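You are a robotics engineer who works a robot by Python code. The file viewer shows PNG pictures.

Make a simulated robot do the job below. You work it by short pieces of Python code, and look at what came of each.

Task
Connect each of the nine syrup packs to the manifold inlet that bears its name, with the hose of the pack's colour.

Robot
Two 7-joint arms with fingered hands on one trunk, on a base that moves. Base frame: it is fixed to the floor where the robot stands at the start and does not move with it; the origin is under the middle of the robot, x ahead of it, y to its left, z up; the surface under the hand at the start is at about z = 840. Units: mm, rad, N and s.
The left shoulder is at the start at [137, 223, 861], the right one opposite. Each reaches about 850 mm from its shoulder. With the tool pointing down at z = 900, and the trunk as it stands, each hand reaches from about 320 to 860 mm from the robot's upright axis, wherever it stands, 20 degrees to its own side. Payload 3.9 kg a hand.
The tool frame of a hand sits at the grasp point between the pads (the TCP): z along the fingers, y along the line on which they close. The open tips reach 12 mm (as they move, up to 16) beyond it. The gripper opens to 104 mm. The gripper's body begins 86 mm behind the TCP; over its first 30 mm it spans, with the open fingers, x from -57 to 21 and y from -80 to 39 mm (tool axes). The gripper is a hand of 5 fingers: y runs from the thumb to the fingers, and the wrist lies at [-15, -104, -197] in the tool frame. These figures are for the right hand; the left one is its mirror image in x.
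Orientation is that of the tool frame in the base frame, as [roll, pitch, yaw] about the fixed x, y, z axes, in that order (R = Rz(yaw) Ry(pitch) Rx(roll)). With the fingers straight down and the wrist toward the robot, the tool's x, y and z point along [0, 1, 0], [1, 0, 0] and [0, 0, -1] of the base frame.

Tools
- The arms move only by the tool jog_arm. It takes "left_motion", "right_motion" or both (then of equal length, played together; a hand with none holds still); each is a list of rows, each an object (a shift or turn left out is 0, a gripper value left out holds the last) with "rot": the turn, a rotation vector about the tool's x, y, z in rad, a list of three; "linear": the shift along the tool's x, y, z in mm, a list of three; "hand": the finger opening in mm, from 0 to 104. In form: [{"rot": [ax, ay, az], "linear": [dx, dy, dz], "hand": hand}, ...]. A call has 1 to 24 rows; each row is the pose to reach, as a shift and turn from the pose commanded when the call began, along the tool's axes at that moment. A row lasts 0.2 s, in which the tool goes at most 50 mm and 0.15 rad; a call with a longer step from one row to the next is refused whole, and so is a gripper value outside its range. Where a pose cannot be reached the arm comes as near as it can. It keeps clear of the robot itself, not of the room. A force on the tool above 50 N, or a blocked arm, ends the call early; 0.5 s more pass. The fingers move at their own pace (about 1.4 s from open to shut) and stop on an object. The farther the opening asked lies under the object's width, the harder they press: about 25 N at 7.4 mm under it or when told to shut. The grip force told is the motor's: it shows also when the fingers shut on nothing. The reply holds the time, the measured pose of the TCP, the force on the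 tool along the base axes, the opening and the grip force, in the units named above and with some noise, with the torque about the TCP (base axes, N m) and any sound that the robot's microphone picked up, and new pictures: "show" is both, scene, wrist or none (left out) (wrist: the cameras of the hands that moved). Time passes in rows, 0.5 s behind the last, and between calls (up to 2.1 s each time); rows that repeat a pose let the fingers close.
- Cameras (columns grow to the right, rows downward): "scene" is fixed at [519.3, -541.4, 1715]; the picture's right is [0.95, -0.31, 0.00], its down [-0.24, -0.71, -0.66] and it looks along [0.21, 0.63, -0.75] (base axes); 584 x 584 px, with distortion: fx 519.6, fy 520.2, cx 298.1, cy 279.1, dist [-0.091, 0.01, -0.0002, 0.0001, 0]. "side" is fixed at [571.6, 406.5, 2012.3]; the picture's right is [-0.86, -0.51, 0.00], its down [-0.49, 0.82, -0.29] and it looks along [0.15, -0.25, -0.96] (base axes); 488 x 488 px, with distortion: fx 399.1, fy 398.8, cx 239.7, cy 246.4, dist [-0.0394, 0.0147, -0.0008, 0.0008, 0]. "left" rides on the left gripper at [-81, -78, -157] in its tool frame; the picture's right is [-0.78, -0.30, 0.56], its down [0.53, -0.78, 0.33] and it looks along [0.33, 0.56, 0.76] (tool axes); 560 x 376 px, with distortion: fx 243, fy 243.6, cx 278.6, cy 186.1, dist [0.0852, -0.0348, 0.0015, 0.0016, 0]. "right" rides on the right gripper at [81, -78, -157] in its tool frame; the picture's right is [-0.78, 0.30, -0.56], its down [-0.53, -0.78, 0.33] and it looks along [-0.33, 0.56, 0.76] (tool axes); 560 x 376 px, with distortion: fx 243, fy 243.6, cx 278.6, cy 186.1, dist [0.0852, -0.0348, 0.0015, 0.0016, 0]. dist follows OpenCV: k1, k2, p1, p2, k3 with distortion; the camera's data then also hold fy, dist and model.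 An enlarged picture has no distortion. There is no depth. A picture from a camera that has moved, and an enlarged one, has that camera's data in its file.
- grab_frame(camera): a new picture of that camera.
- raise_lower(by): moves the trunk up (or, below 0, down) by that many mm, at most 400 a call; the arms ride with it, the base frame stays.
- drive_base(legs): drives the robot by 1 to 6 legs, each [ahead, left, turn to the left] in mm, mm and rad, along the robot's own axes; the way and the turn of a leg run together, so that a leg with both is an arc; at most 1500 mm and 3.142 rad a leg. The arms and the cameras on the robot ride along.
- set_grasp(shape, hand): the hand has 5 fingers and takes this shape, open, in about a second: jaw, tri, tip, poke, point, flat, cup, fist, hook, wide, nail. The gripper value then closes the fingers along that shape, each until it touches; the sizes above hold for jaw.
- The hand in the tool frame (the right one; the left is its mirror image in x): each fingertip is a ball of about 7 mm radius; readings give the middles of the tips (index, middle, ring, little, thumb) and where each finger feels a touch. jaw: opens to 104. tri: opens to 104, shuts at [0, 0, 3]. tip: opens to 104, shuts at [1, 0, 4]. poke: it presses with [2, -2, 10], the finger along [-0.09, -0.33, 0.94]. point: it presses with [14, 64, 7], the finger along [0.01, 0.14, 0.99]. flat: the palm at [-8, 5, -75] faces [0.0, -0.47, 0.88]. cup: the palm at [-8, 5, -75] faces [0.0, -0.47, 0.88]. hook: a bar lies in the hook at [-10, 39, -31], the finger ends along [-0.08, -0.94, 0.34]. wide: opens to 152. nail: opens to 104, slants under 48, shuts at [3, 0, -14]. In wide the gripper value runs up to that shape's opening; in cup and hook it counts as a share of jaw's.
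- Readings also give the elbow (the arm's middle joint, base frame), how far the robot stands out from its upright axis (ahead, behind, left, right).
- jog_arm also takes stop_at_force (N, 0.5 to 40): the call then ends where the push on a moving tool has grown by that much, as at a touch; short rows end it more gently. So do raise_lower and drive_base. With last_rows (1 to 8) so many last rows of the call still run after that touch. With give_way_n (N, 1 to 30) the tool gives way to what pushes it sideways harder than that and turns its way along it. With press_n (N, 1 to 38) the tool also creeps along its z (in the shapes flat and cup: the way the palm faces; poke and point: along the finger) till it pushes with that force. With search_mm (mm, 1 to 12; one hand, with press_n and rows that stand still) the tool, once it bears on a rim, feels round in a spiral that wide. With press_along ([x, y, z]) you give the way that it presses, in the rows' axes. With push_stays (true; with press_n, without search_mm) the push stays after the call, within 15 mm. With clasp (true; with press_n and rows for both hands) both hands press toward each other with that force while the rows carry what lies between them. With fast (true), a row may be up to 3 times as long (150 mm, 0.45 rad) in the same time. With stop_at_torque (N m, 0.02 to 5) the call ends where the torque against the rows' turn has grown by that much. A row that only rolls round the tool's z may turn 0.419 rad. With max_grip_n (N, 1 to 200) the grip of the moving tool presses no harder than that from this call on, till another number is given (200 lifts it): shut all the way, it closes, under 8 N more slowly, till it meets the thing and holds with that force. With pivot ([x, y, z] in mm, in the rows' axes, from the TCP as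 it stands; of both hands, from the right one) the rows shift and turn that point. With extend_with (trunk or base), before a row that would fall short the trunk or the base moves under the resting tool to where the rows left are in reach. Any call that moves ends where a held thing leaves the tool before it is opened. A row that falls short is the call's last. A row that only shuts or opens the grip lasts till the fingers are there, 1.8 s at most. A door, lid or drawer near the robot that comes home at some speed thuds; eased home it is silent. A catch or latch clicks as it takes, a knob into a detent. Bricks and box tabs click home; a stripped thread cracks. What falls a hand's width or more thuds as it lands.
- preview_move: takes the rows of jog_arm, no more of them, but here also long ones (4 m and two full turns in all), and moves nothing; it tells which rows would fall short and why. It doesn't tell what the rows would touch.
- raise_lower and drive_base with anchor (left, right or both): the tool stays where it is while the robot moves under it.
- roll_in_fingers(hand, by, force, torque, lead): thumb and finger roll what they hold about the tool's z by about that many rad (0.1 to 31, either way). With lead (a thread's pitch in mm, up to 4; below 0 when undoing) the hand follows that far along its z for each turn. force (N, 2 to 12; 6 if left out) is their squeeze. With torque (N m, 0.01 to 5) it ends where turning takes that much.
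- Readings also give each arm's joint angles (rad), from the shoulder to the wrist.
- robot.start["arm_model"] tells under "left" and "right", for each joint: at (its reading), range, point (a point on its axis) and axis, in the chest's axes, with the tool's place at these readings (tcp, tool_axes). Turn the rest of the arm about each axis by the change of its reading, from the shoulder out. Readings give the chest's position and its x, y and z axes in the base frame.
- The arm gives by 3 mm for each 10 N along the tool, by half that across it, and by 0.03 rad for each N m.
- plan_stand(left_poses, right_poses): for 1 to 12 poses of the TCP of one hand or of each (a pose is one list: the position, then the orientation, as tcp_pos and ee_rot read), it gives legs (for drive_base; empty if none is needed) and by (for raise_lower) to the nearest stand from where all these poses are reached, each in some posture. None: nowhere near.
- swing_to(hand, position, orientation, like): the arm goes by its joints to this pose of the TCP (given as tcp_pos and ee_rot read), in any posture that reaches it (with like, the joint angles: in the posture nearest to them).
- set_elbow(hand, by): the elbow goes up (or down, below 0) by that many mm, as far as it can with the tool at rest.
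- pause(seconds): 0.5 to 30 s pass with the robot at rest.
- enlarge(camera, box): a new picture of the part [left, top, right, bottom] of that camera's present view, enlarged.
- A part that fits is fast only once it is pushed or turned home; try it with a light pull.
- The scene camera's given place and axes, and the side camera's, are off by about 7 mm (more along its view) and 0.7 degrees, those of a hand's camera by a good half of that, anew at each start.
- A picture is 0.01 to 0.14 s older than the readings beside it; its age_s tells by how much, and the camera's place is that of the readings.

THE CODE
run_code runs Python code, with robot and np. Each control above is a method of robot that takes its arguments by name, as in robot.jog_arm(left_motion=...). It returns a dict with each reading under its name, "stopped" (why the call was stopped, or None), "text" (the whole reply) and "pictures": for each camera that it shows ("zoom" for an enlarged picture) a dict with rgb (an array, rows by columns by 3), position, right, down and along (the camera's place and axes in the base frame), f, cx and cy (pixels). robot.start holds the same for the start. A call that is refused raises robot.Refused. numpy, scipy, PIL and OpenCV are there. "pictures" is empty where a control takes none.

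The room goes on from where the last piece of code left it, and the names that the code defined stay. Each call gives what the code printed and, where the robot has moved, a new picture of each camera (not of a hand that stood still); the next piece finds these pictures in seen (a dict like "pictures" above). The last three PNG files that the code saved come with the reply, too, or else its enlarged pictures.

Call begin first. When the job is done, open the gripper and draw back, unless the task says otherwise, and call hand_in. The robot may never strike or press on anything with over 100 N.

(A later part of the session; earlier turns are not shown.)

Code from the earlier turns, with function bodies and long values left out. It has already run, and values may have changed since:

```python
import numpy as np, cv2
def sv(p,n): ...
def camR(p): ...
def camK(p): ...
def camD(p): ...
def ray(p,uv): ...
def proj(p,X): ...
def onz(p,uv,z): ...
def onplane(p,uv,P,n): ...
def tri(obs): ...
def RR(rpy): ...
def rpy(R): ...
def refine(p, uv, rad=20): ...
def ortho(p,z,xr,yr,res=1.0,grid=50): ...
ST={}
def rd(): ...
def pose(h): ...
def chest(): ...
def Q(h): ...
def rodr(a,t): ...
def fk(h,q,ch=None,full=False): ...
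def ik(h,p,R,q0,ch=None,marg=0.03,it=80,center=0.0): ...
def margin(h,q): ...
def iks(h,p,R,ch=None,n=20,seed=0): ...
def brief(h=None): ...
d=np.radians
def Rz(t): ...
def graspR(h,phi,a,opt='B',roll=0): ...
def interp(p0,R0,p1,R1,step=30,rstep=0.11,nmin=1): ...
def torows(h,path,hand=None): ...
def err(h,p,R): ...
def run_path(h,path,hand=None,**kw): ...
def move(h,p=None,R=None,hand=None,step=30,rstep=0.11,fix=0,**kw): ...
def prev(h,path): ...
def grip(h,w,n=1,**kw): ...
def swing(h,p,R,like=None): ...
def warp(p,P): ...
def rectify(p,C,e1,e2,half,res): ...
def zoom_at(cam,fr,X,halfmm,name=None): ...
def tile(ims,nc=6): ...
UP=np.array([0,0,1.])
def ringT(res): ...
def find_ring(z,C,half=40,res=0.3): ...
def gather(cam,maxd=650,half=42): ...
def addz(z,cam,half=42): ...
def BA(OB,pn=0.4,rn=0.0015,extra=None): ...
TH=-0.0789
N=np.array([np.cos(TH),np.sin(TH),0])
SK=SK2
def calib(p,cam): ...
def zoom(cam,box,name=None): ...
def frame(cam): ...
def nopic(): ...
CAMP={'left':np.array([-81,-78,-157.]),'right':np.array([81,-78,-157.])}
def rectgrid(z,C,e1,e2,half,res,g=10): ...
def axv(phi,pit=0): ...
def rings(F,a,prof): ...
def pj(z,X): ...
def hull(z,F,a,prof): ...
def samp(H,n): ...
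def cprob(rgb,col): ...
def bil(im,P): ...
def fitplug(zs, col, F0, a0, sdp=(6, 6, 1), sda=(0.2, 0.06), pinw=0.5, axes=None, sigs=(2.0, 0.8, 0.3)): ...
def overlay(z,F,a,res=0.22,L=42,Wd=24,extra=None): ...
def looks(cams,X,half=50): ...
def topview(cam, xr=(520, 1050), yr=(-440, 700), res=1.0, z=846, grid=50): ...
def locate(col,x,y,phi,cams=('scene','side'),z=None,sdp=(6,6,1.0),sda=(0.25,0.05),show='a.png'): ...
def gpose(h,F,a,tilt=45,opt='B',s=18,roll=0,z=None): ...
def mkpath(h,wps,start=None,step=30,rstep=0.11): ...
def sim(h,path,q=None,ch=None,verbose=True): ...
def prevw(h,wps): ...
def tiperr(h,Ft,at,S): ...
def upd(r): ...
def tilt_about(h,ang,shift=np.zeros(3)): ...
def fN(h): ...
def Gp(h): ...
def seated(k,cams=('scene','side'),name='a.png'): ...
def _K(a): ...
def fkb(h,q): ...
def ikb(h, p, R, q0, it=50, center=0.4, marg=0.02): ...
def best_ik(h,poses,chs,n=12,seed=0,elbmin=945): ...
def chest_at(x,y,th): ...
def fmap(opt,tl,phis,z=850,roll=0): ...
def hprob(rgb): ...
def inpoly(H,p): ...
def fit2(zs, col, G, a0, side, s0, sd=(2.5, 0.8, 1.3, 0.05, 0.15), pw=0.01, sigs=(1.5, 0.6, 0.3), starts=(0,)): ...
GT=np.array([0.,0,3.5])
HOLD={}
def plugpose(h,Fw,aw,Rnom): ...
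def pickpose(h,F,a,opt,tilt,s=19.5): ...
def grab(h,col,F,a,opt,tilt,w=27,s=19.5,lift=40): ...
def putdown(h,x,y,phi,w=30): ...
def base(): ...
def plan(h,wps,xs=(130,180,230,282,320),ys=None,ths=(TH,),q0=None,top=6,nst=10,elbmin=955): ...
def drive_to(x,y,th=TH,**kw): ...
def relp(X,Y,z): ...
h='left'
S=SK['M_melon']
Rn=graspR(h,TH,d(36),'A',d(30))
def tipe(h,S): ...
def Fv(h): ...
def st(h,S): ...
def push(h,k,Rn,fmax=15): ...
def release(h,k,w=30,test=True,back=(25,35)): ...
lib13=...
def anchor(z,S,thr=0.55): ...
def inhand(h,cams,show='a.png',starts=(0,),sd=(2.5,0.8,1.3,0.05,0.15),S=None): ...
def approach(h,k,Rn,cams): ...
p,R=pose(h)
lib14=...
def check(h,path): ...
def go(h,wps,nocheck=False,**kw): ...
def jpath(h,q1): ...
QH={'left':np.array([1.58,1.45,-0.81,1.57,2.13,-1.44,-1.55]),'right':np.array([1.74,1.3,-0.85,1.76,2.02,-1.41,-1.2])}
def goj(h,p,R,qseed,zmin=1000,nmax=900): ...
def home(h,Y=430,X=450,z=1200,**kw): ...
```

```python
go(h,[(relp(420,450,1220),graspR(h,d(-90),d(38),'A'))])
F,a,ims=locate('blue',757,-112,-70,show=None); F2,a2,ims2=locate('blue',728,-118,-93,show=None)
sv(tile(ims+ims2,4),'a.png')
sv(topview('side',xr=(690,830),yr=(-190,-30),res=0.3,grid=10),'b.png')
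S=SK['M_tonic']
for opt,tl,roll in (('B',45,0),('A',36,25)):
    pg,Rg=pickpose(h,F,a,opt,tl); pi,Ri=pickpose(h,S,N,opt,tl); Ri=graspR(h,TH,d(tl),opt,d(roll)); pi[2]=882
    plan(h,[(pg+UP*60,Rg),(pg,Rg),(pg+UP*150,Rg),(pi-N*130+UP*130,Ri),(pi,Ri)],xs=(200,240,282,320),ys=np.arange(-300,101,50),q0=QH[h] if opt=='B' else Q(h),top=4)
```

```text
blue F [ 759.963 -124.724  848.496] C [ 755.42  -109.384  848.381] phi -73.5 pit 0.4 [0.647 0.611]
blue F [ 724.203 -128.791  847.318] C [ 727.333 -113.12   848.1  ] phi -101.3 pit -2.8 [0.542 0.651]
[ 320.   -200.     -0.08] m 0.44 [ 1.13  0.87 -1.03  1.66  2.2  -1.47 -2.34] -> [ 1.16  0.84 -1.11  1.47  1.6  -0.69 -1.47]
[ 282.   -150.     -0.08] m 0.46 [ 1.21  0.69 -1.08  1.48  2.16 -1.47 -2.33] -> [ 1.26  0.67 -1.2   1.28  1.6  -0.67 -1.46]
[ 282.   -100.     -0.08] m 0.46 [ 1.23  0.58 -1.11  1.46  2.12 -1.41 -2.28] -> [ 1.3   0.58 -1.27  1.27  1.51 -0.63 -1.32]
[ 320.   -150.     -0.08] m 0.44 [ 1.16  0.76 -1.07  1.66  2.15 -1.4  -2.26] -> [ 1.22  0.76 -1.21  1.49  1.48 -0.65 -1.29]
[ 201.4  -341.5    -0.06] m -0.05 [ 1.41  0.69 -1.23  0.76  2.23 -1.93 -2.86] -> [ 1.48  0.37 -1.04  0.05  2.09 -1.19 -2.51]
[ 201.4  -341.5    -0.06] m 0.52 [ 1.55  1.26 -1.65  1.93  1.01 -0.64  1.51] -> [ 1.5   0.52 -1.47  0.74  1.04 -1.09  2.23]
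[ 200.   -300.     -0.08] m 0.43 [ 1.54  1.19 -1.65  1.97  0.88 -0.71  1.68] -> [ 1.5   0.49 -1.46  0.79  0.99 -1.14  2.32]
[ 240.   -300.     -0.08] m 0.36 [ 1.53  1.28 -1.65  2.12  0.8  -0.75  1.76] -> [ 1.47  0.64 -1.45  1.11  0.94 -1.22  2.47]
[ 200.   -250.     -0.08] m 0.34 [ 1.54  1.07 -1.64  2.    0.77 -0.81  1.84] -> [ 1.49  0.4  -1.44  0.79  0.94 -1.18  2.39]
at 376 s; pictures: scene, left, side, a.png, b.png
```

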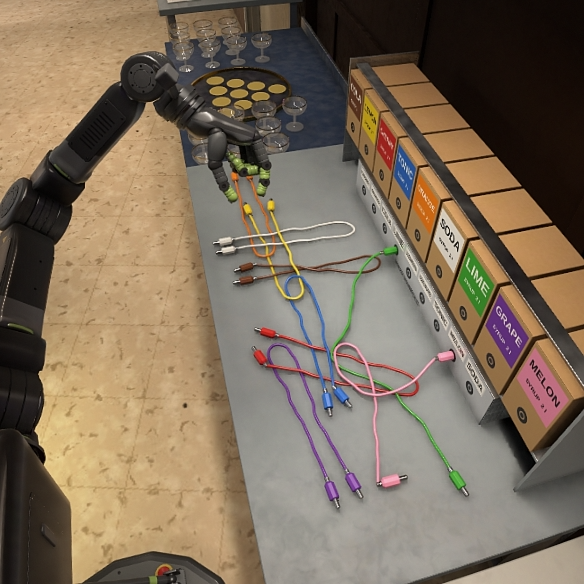

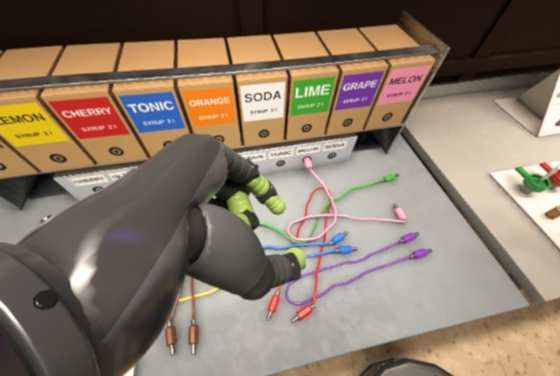

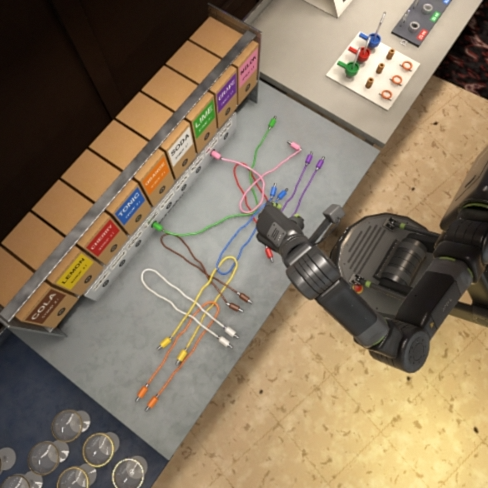

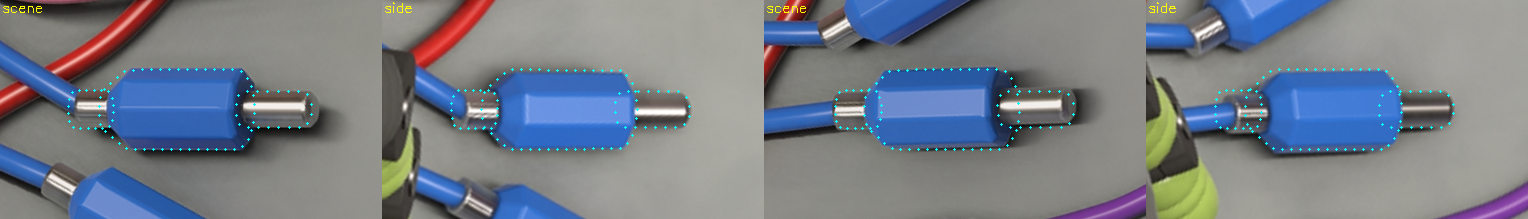

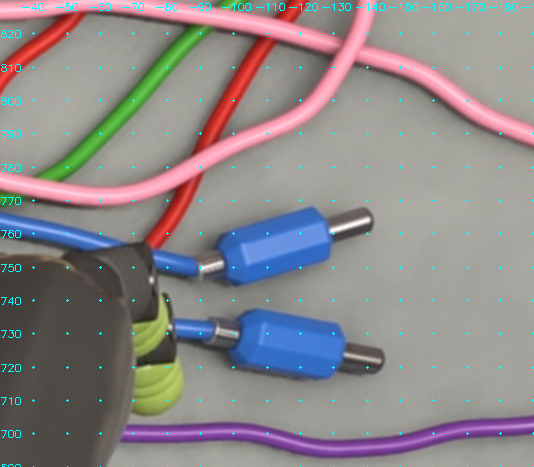

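```python
goj(h,relp(470,250,1150),graspR(h,d(-50),d(45)),QH[h])
drive_to(282,-150)
pg,Rg=pickpose(h,F,a,'B',45,s=17)
grip(h,22); go(h,[(pg+UP*120,Rg),(pg+UP*40,Rg)],fix=1); brief(h)
F,a,ims=locate('blue',755.4,-109.4,-73.5,cams=('left','scene'),sdp=(3,3,1.5),sda=(0.1,0.05),show='b.png')
print(ST['left_fingertips'])
```

```text
jpath min z 1150 max N 693
left q [ 1.97  1.08 -1.47  1.45  2.57 -1.54 -2.09]
base [ 282.1   -149.6     -0.059] None
left p [754.8, -105.5, 893.7] rot [3.134, -0.786, -1.278] F [0.6, 0.0, 0.5] w 21.1 g 0.0 q [1.475, 0.709, -1.557, 1.454, 2.433, -1.274, -2.534] elb [593.4, 253.6, 1082.3]
blue F [ 760.283 -124.741  847.479] C [ 755.704 -109.41   847.491] phi -73.4 pit -0.0 [0.526 0.633]
[[-0.2, 18.4, 4.2], [8.0, -3.0, -46.8], [24.6, -7.1, -55.7], [35.9, -8.0, -61.8], [0.0, -19.2, 3.1]]
at 391 s; pictures: scene, right, left, side, b.png
```

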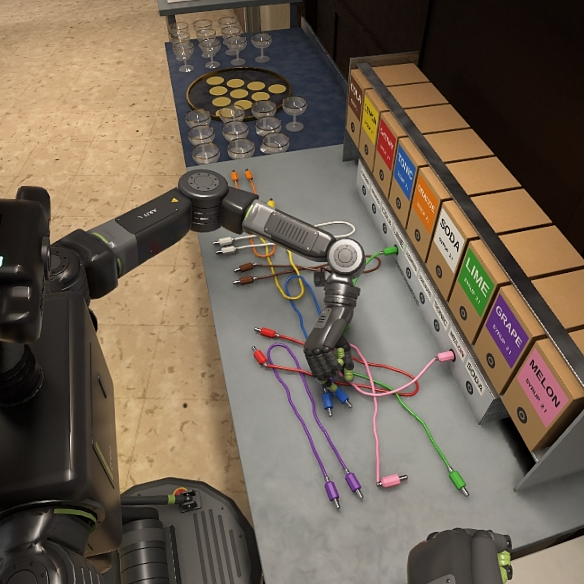

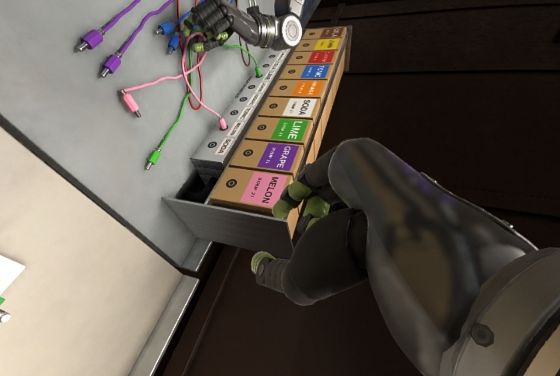

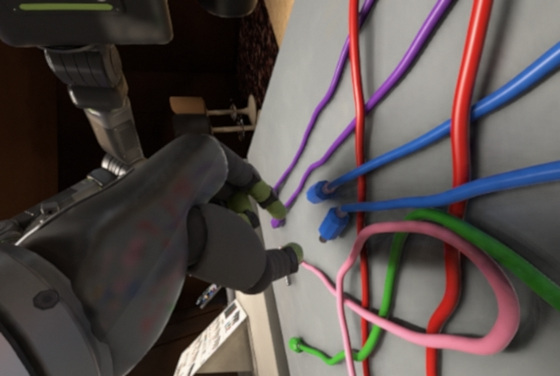

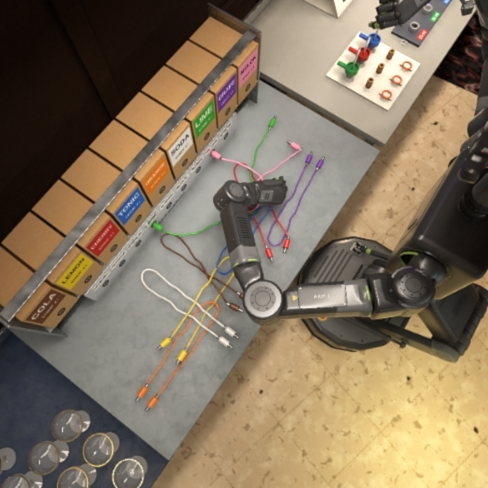

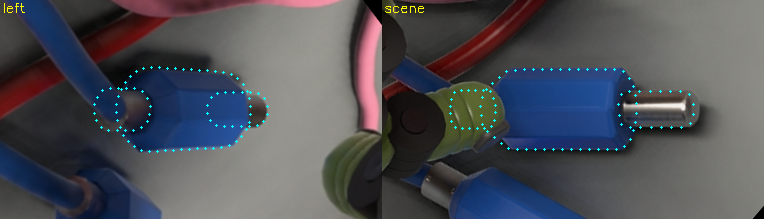

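```python
lib15=r'''
ZP=849.9
def pickpose(h,F,a,opt,tilt,s=19.5):
    G=F-a*s; zc=max(ZP,G[2]+1.5)
    R=graspR(h,np.arctan2(a[1],a[0]),d(tilt),opt)
    return np.r_[G[:2],zc]-R@GT,R
def touches(h): return [t for t in (ST.get(h+'_touch') or []) if t]
def closeon(h,col,F,a,opt,tilt,lift=40):
    grip(h,0,3); p,R=pose(h)
    Ft=R.T@(F-p); at=R.T@a; s=(Ft-GT)@at; at[1]=0; at/=np.linalg.norm(at); off=Ft-at*s-GT; off[1]=0
    HOLD[h]=dict(col=col,Ft=GT+at*s+off,at=at,opt=opt,tilt=tilt)
    print('closed w',ST[h+'_gripper_width'],'g',ST[h+'_grasp_force'],'F',ST[h+'_wrist_force'],touches(h))
    move(h,p+UP*lift,R,step=8,stop_at_force=6)
    print('lifted w',ST[h+'_gripper_width'],'g',ST[h+'_grasp_force'],'F',ST[h+'_wrist_force'],touches(h))
    return True
def grab(h,col,F,a,opt,tilt,w=27,s=19.5,lift=40,slide=0,dy=0):
    pg,Rg=pickpose(h,F,a,opt,tilt,s); ah=np.r_[a[:2],0]; off=Rg[:,1]*dy
    if abs(ST[h+'_gripper_width']-w)>3.5: grip(h,w)
    move(h,pg+UP*28+ah*slide+off,Rg,fix=2,stop_at_force=5)
    r=move(h,pg+UP*2.5+ah*slide+off,Rg,step=5,stop_at_force=4)
    if r['stopped']: brief(h); print(touches(h),pg); return False
    if slide: move(h,pg+UP*2+off,Rg,step=3,stop_at_force=4)
    r=move(h,pg,Rg,stop_at_force=4,fix=1)
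    print('at grasp',(pose(h)[0]-pg).round(1),ST[h+'_wrist_force'],touches(h))
    return closeon(h,col,F,a,opt,tilt,lift)
'''
open('lib15.py','w').write(lib15); exec(lib15)
ok=grab(h,'blue',F,a,'B',45,w=22,s=18.5,slide=16,dy=-1.5)
if ok: inhand(h,('left','scene','right'))
```

```text
at grasp [ 0.7 -0.4  0.1] [-0.3, -0.9, 0.4] [[-3.0, 33.3, -16.9]]
closed w 12.2 g 24.9 F [-0.1, 0.1, 0.1] [[-0.7, 10.2, 2.6], [-0.1, -7.0, 2.0]]
lifted w 12.2 g 25.0 F [-0.5, 0.2, -0.7] [[-0.6, 9.0, 2.7], [0.3, -7.5, 2.1]]
inhand s 18.1 off [-1.1  0.7  1. ] tilt 47.7 yaw 1.4 tip [21.2  1.5 28.9] [ 0.01 -0.01  0.08]
at 402 s; pictures: scene, left, side, a.png
```

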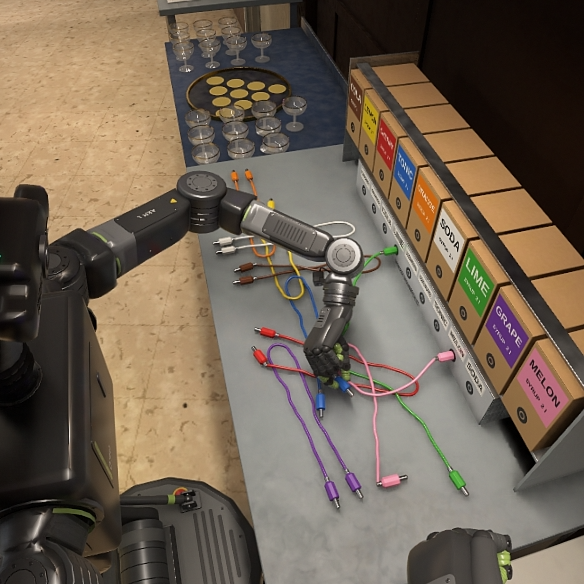

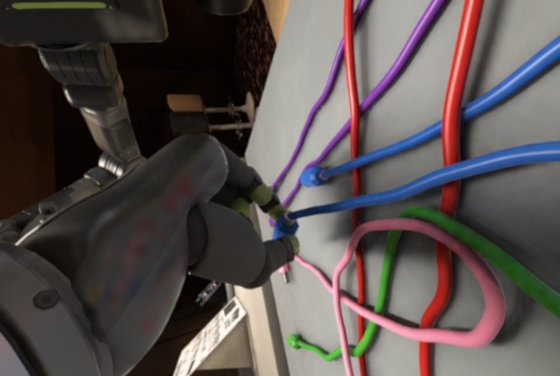

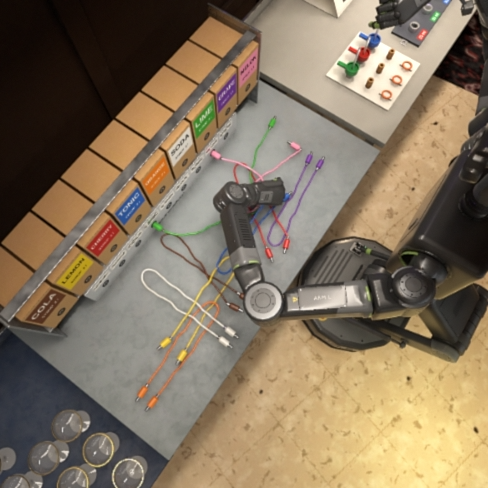

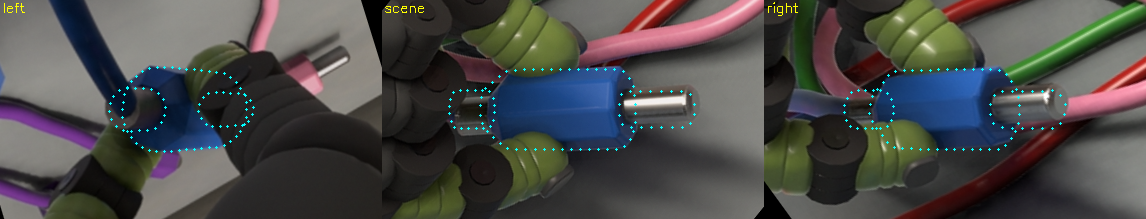

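```python
Rn=graspR(h,TH,d(45)); p,R=pose(h)
go(h,[(p+UP*130,R),plugpose(h,S-N*120+UP*130,N,Rn),plugpose(h,S-N*60+UP*20,N,Rn)],stop_at_force=5)
approach(h,'M_tonic',Rn,('left','scene','side','right')); brief(h)
```

```text
anchor [('left', None), ('scene', 0.2), ('side', 0.3), ('right', 0.3)]
inhand s 19.3 off [-1.5  0.   1.5] tilt 44.9 yaw -0.5 tip [22.8 -0.3 29.2] [-0.11  0.2   0.21  0.07]
anchor [('left', None), ('scene', 0.1), ('side', 0.2), ('right', 0.3)]
inhand s 18.5 off [-0.8  0.7  0.8] tilt 45.2 yaw 0.9 tip [22.8  1.2 28.1] [-0.12  0.16  0.13  0.21]
  tip [-6.9 -2.2 -0.3] [-1.3 -0.1] F [ 0.2 -0.1  0.2] w 12.0 g 24.7 
left p [949.4, -39.1, 882.9] rot [-3.135, -0.787, -0.092] F [0.1, 0.3, -0.8] w 12.0 g 24.7 q [1.571, 0.731, -1.723, 1.396, 1.902, -0.417, -1.459] elb [594.4, 260.0, 1101.6]
at 425 s; pictures: scene, left, side, a.png
```

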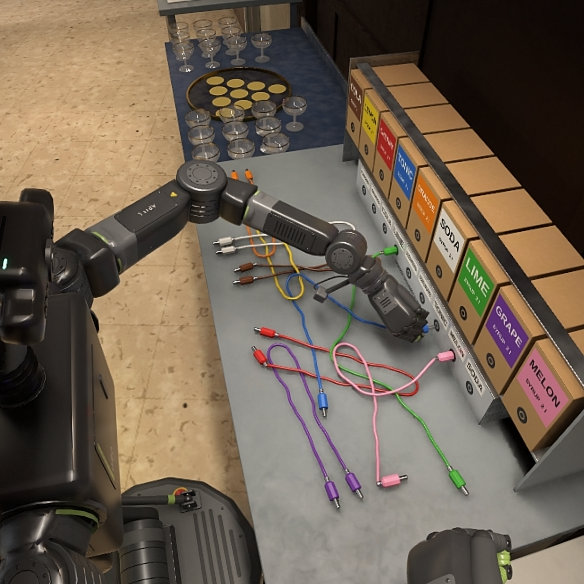

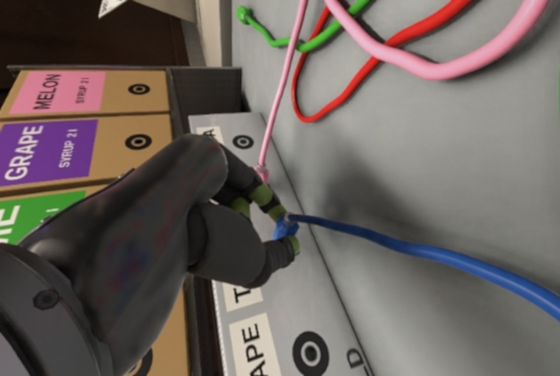

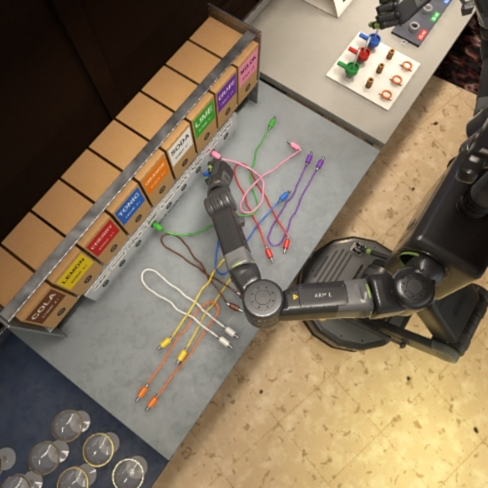

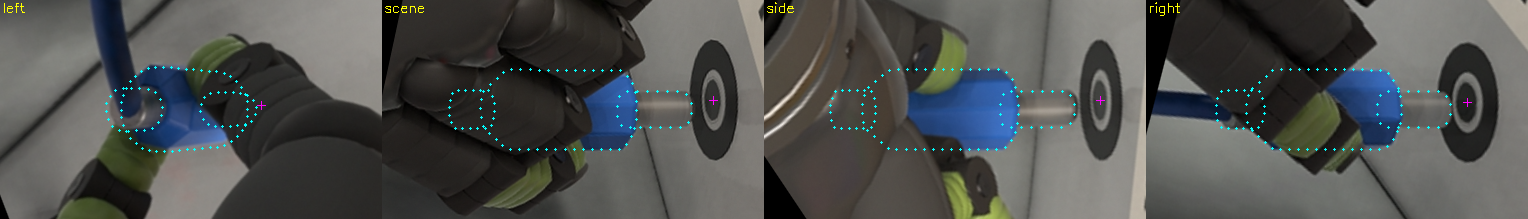

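```python
ok=push(h,'M_tonic',Rn)
if ok:
    release(h,'M_tonic')
    p,R=pose(h); go(h,[(p-N*130+UP*130,R)])
    home(h,Y=330,X=430)
    seated('M_tonic',('scene','side'),'a.png')
    sv(topview('side',xr=(520,1050),yr=(-440,300)),'b.png')
```

```text
tip [-3.8  0.2  1.8] [-0.4 -0.3] F [-0.   0.4  0.1] w 12.0 g 25.0 
  tip [ 6.6 -0.9  0.2] [-0.5 -0.5] F [-3.2 -0.6  0.2] w 12.0 g 24.8 
  tip [9.4 0.  0. ] [-0.5 -0.6] F [-5.6 -1.   0.4] w 12.1 g 25.3 
  tip [11.4 -1.3  0.4] [-0.5 -0.6] F [-9.2 -1.  -0.3] w 12.5 g 25.2 
  tip [15.  -1.8 -0.1] [-0.5 -0.6] F [-8.8 -0.2  1.6] w 13.3 g 25.1 snap
  tip [16.6 -2.1  0.4] [-0.6 -0.7] F [-11.3  -1.2   1. ] w 13.3 g 24.8 
  tip [17.3 -0.6  0.5] [-0.6 -0.8] F [-16.3  -0.9   1.8] w 13.5 g 25.1 
snap True
pull test
  tip [14.9  0.2 -0.3] [-0.3 -0.3] F [ 4.  -1.6  0.1] w 12.5 g 25.0 
jpath min z 1045 max N 800
left q [ 2.38  1.42 -1.59  1.85  2.15 -1.25 -1.27]
at 451 s; pictures: scene, left, side, a.png, b.png
```

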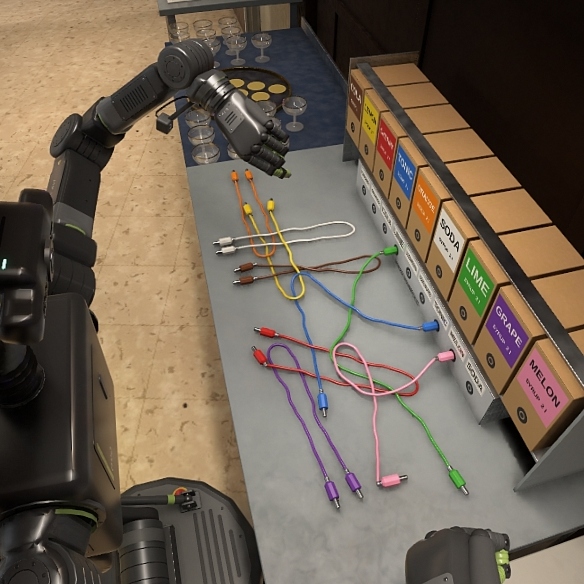

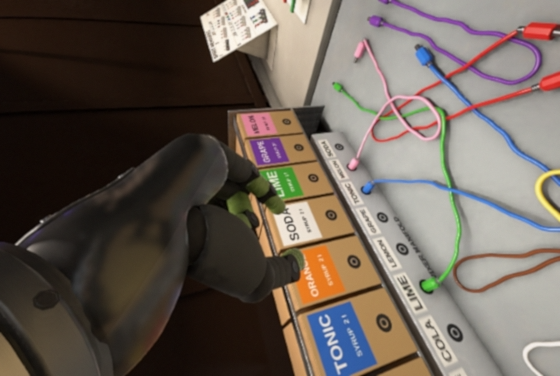

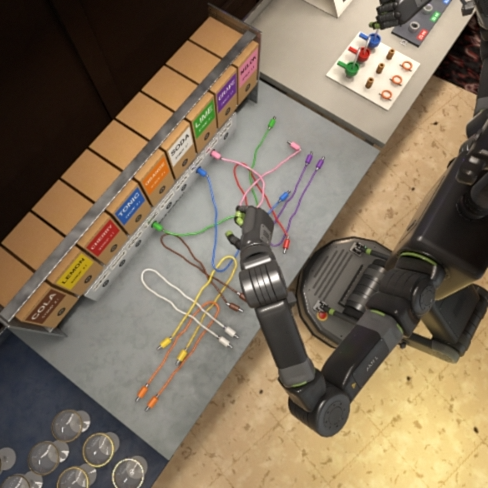

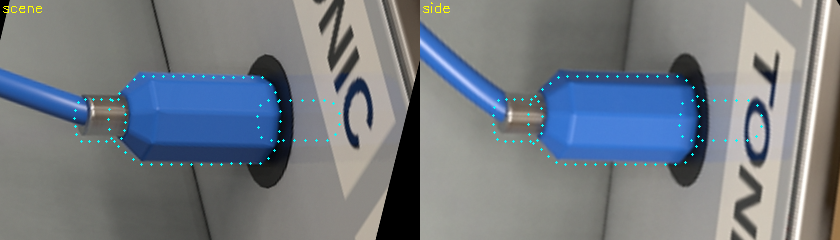

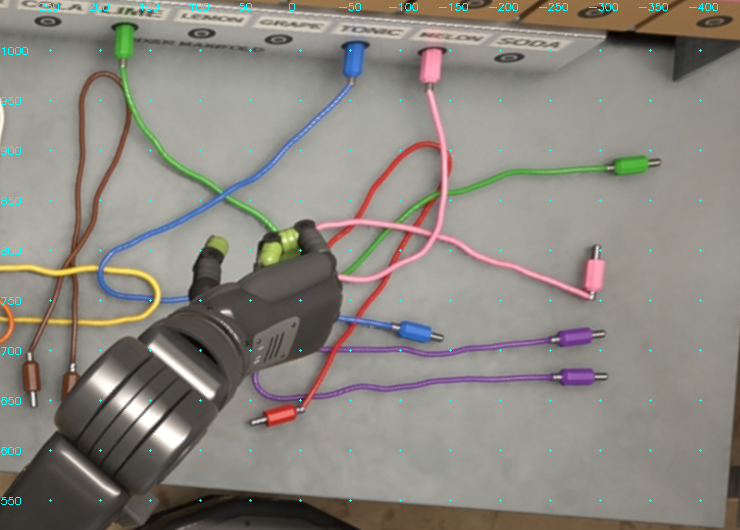

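```python
go(h,[(relp(430,520,1220),graspR(h,TH,d(45)))])
F,a,ims=locate('red',665,72,143)
S=SK['M_cherry']
def route(h,F,a,S,opt,tl,roll=0,turn=None,zc=1010,out=130):
    pg,Rg=pickpose(h,F,a,opt,tl); ph=np.arctan2(a[1],a[0])
    if turn is not None: ph=d(turn)
    Ri=graspR(h,TH,d(tl),opt,d(roll)); pi=S-N*19-Ri@GT; pe=pi-N*out; pe[2]=max(zc,S[2]+40); p1=np.r_[pg[:2],zc]
    n=int(np.ceil(abs(ph-TH)/1.0))+1
    mid=[(p1+(pe-p1)*i/n,graspR(h,ph+(TH-ph)*i/n,d(tl),opt,d(roll)*i/n)) for i in range(n+1)]
    return [(pg+UP*60,Rg),(pg,Rg)]+mid+[(pi,Ri)]
w=route('left',F,a,S,'A',36,20,turn=np.degrees(np.arctan2(a[1],a[0]))-360)
plan('left',w,xs=(230,282,320),ys=np.arange(-150,251,50),top=5)
w_=route('right',F,a,S,'A',36,30)
plan('right',w_,xs=(230,282,320),ys=np.arange(200,601,50),top=3)
```

```text
red F [655.144  83.346 847.867] C [667.787  73.541 847.854] phi 142.2 pit 0.0 [0.852 0.522]
[320.   -50.    -0.08] m 0.20 [ 1.61  0.6  -1.72  1.53  2.37 -1.7  -1.02] -> [ 1.47  1.   -1.5   1.15  1.03 -1.04  2.19]
[320.   150.    -0.08] m 0.24 [ 1.51  0.05 -1.56  1.1   2.3  -1.68 -0.86] -> [ 1.49  0.74 -1.52  1.38  0.86 -1.33  2.62]
[ 320.   -100.     -0.08] m 0.16 [ 1.65  0.72 -1.77  1.56  2.37 -1.74 -1.1 ] -> [ 1.48  1.02 -1.52  1.01  1.12 -0.97  2.02]
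[282.     0.    -0.08] m 0.15 [ 1.61  0.4  -1.71  1.27  2.38 -1.75 -1.06] -> [ 1.51  0.83 -1.54  1.01  1.03 -1.06  2.22]
[282.   -50.    -0.08] m 0.13 [ 1.64  0.52 -1.77  1.33  2.4  -1.76 -1.13] -> [ 1.51  0.86 -1.54  0.89  1.1  -0.99  2.07]
[ 282.1  -149.7    -0.06] m 0.05 [ 1.74  0.68 -1.93  1.36  2.41 -1.82 -1.32] -> [ 1.51  0.65 -1.48  0.2   1.43 -0.86  1.45]
[282.   450.    -0.08] m 0.04 [ 1.27  1.18 -1.23  1.31  2.31 -1.52 -0.71] -> [ 1.44 -0.23 -1.14  0.44  0.59 -1.31  2.6 ]
[282.   500.    -0.08] m 0.03 [ 0.99  1.06 -0.66  1.12  2.03 -1.8  -0.72] -> [ 1.42 -0.05 -1.18  0.66  0.65 -1.36  2.62]
[282.   550.    -0.08] m 0.03 [ 1.43  1.11 -1.41  0.86  2.34 -1.77 -0.99] -> [ 1.43  0.1  -1.26  0.78  0.74 -1.35  2.61]
[ 282.1  -149.7    -0.06] m -1.54 [ 1.3  -0.   -1.33  1.43  1.46 -0.91  0.53] -> [ 1.55 -0.38 -1.65  0.61  1.   -1.29  2.98]
at 453 s; pictures: scene, left, side, a.png
```

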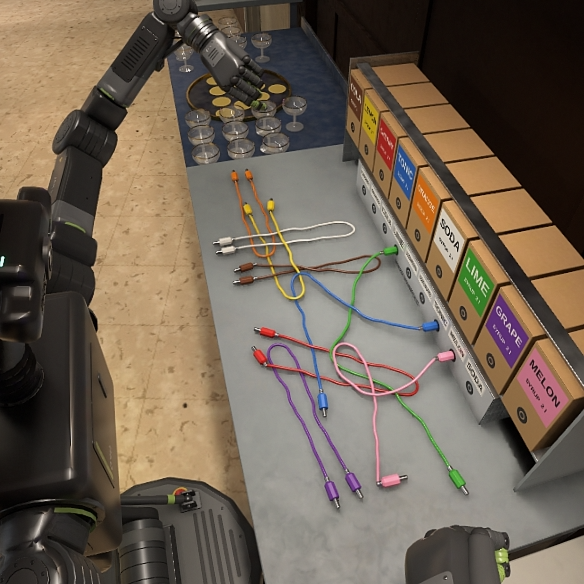

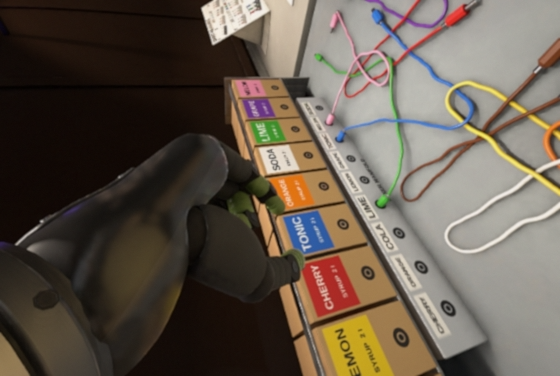

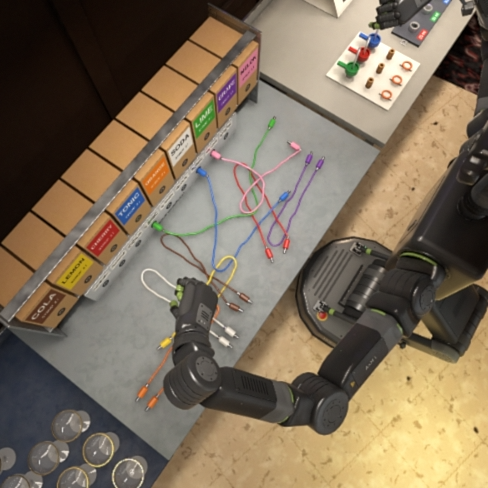

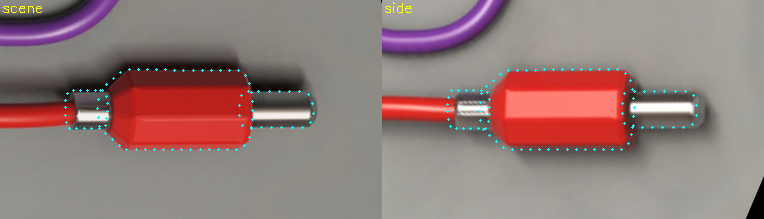

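```python
h='left'
go(h,[(relp(420,300,1200),graspR(h,TH,d(45)))])
drive_to(320,60)
pg,Rg=pickpose(h,F,a,'A',36)
grip(h,26); go(h,[(pg+UP*110,Rg),(pg+UP*45,Rg)],fix=1); brief(h)
F,a,ims=locate('red',667.8,73.5,142.2,cams=('left','scene','side'),sdp=(2,2,1),sda=(0.05,0.05),show='b.png')
```

```text
base [318.2    62.8    -0.056] None
left p [671.8, 70.7, 898.6] rot [3.141, 0.627, -0.667] F [0.1, -0.2, 0.6] w 25.1 g 0.0 q [1.632, 0.264, -1.792, 1.325, 2.452, -1.583, -1.002] elb [688.4, 330.9, 1119.1]
red F [655.058  83.744 847.242] C [667.716  73.957 847.219] phi 142.3 pit 0.1 [0.571 0.581 0.431]
at 466 s; pictures: scene, right, left, side, b.png
```

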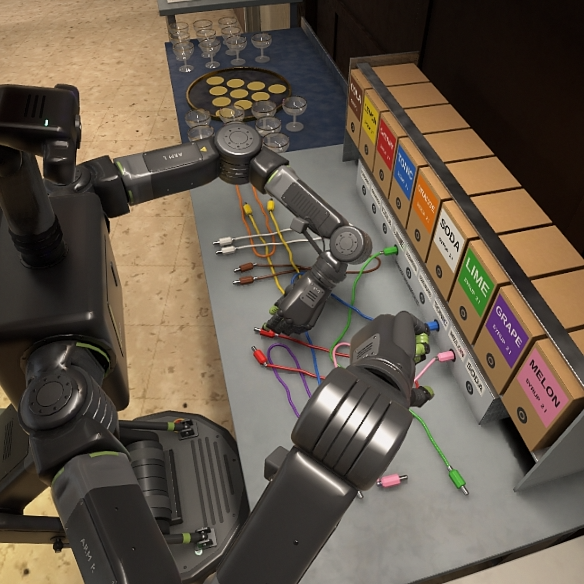

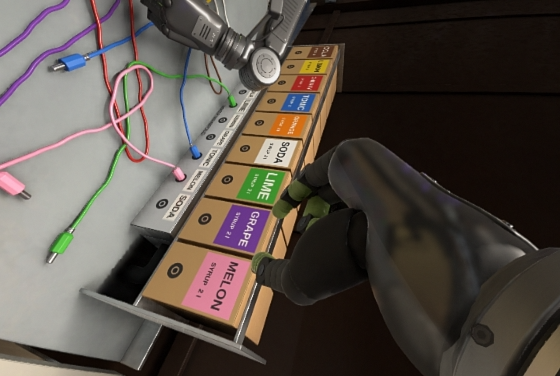

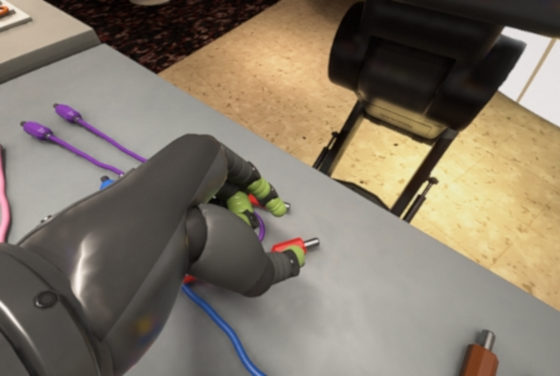

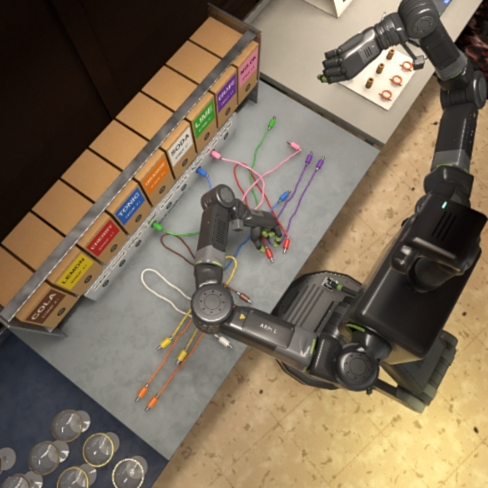

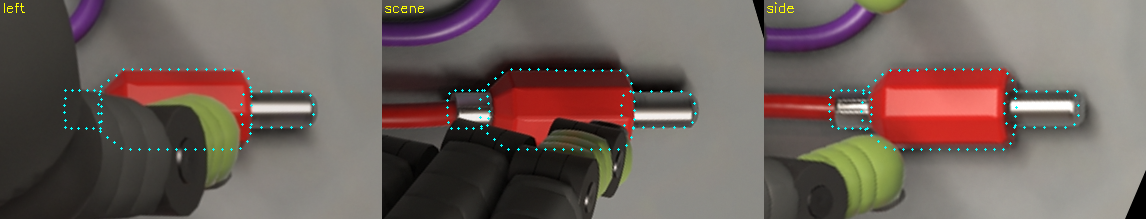

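```python
ok=grab(h,'red',F,a,'A',36,w=26,s=18.5)
if ok:
    inhand(h,('left','scene','side'))
    go(h,[([670,120,930],graspR(h,d(-200),d(36),'A')),([690,230,970],graspR(h,d(-150),d(36),'A')),([740,330,1000],graspR(h,d(-100),d(36),'A',d(5)))],stop_at_force=5)
    brief(h); zoom('scene',[220,250,480,510],'b.png')
```

```text
at grasp [-0.   0.   0.4] [0.7, -0.5, 0.3] [[5.0, -22.8, 11.8]]
closed w 13.3 g 11.4 F [0.2, 0.6, -1.5] [[-0.6, 9.0, 3.6], [-1.3, -8.2, 2.5]]
lifted w 13.3 g 11.3 F [0.2, -0.5, 0.1] [[-1.5, 8.5, 4.7], [-1.3, -8.0, 2.8]]
inhand s 16.2 off [-0.1  0.1 -0.2] tilt 35.8 yaw -2.3 tip [-25.4  -1.1  21.6] [0.27 0.33 0.02]
left p [739.5, 331.7, 999.8] rot [-3.037, 0.623, 1.458] F [-0.3, -0.1, 0.2] w 12.7 g 11.4 q [2.005, 1.571, -1.819, 2.049, 1.93, -0.92, 0.513] elb [402.0, 607.5, 1129.4]
at 489 s; pictures: scene, left, side, a.png, b.png
```

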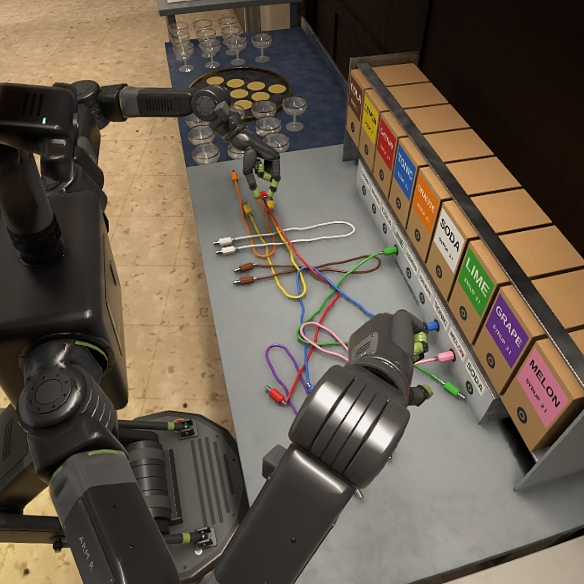

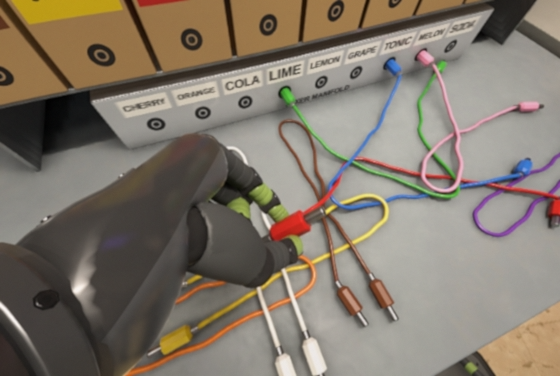

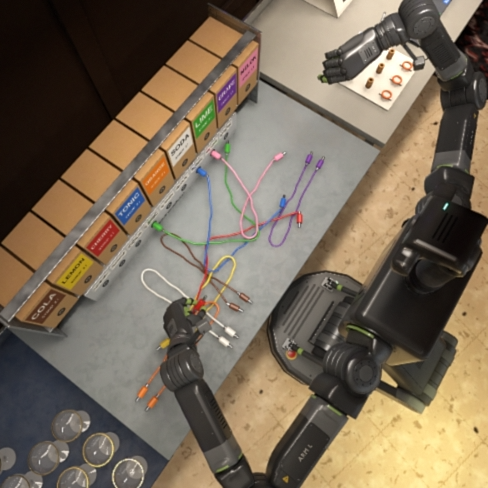

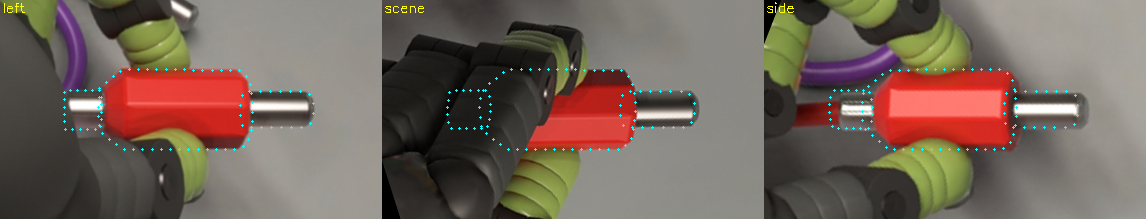

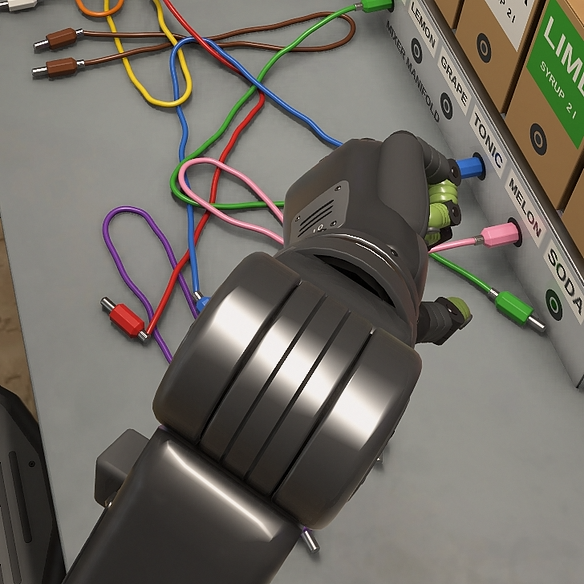

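```python
go(h,[([800,230,1200],graspR(h,d(-90),d(55),'A')),([830,160,1380],graspR(h,d(-70),d(75),'A'))],stop_at_force=5)
z1=frame('side'); z1=zoom('side',[150,130,340,320])
go(h,[([830,140,1500],graspR(h,d(-60),d(85),'A'))],stop_at_force=5)
z2=zoom('scene',[220,200,480,460]); brief(h)
sv(tile([z1['rgb'],z2['rgb']]),'a.png')
```

```text
left p [828.3, 142.3, 1497.6] rot [-3.134, 1.485, 2.108] F [0.1, -0.1, -0.4] w 13.3 g 11.0 q [2.653, 0.752, -1.667, 1.62, 1.4, -0.904, 2.344] elb [513.6, 485.9, 1340.8]
at 514 s; pictures: scene, left, side, a.png
```

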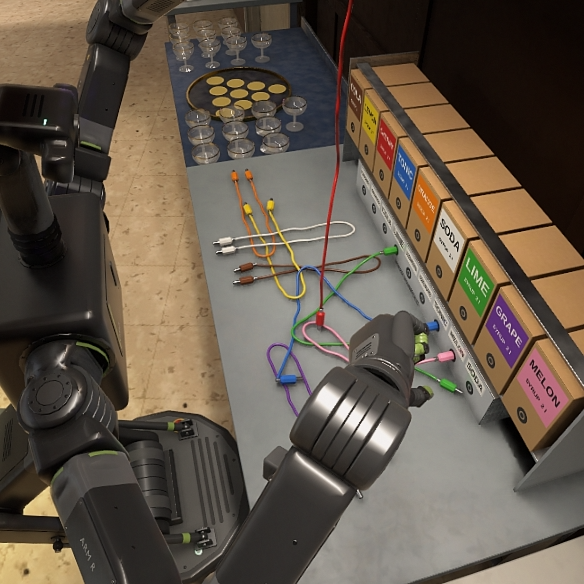

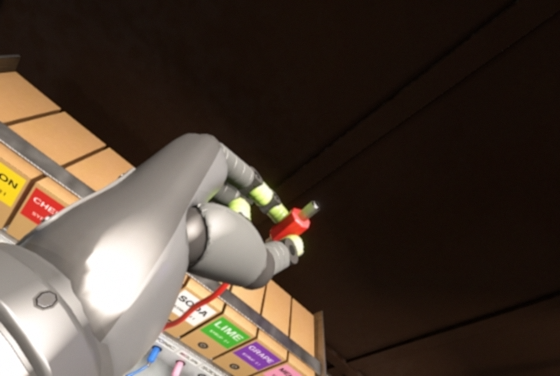

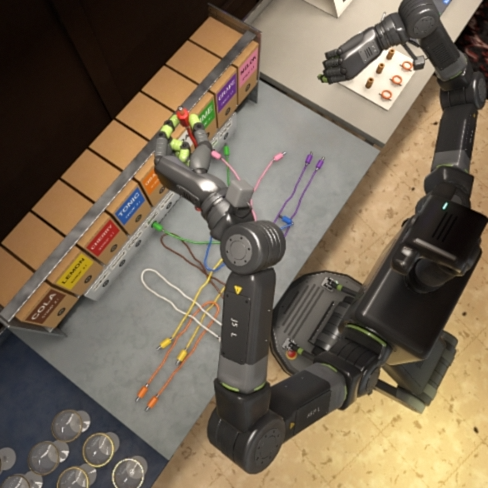

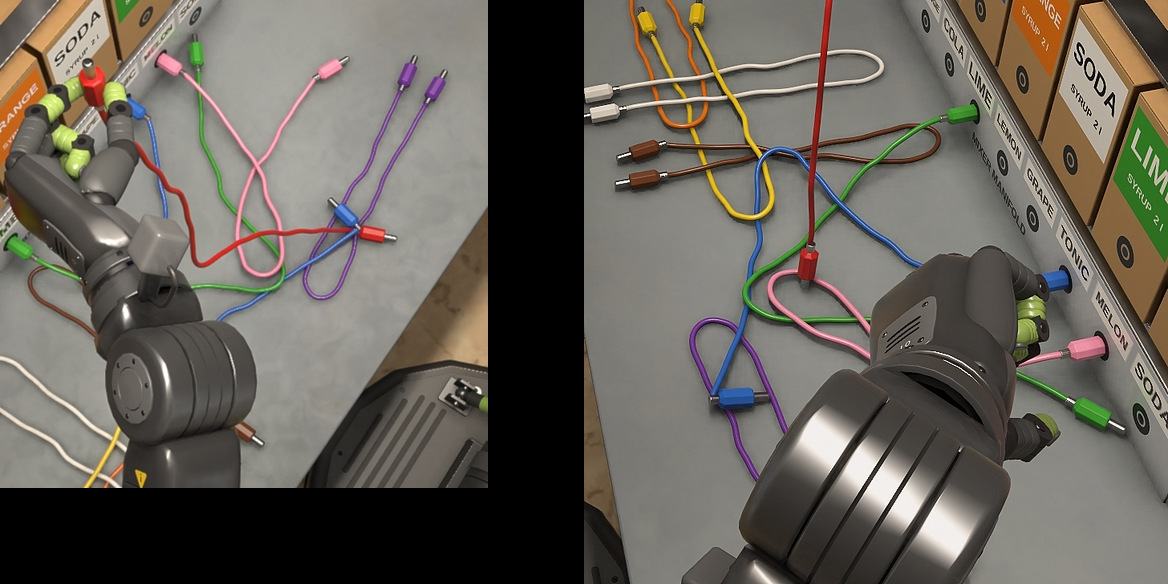

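```python
go(h,[([840,200,1610],graspR(h,d(-60),d(85),'A')),([870,420,1610],graspR(h,d(-50),d(85),'A'))],stop_at_force=5)
upd(robot.pause(seconds=2))
inhand(h,('left','side'),starts=(0.3,0.6,0.9,1.3,-0.6),sd=(2.5,1,1.5,0.08,1.5)); brief(h)
```

```text
SHORT left [4.527 0.003]
inhand s 17.5 off [ 0.  -0.4  0.6] tilt -0.3 yaw -2.0 tip [-32.5  -1.6   3.9] [-0.04]
left p [872.1, 421.0, 1614.0] rot [-3.115, 1.485, 2.295] F [-0.2, 0.9, 0.2] w 12.3 g 10.9 q [2.655, 0.677, -1.463, 0.585, 1.71, -1.161, 1.33] elb [516.7, 464.1, 1354.4]
at 535 s; pictures: scene, left, side, a.png
```

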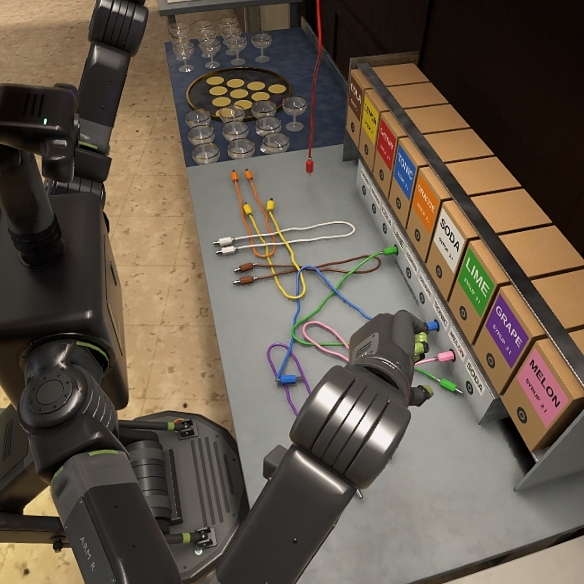

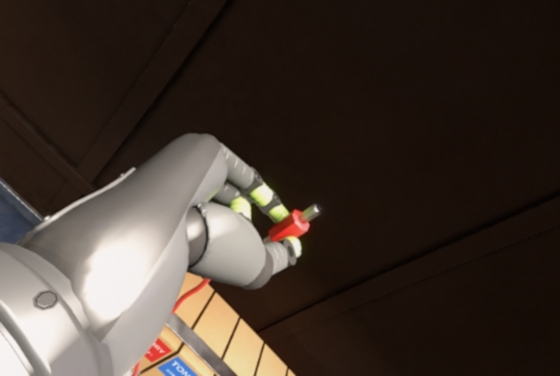

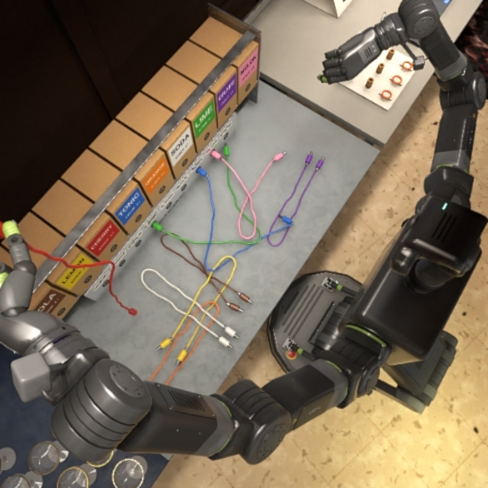

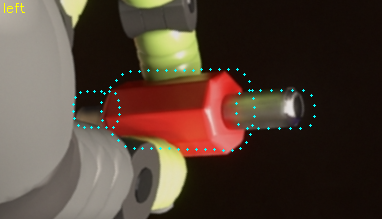

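```python
R85=graspR(h,d(-60),d(85),'A')
w=[([860,410,1590],R85),([860,410,1520],R85),([870,540,1380],R85),([890,600,1220],graspR(h,d(-65),d(65),'A')),([910,560,1060],graspR(h,d(-70),d(30),'A')),([915,490,950],graspR(h,d(-70),d(0),'A'))]
go(h,w,stop_at_force=5); brief(h)
inhand(h,('left','scene'),starts=(0,0.3,0.6,0.9,-0.3),sd=(2.5,1,1.5,0.08,1.5))
```

```text
left p [912.2, 489.1, 949.5] rot [-3.141, -0.003, 1.915] F [-0.6, 0.6, -0.1] w 14.1 g 11.5 q [1.827, 1.173, -1.772, 1.532, 1.157, -1.094, 0.881] elb [520.8, 572.5, 1155.6]
inhand s 21.1 off [ 0.3 -1.1 -0.5] tilt -17.0 yaw -5.5 tip [-34.1  -4.6  -7.5] [-0.13  0.  ]
at 570 s; pictures: scene, left, side, a.png
```

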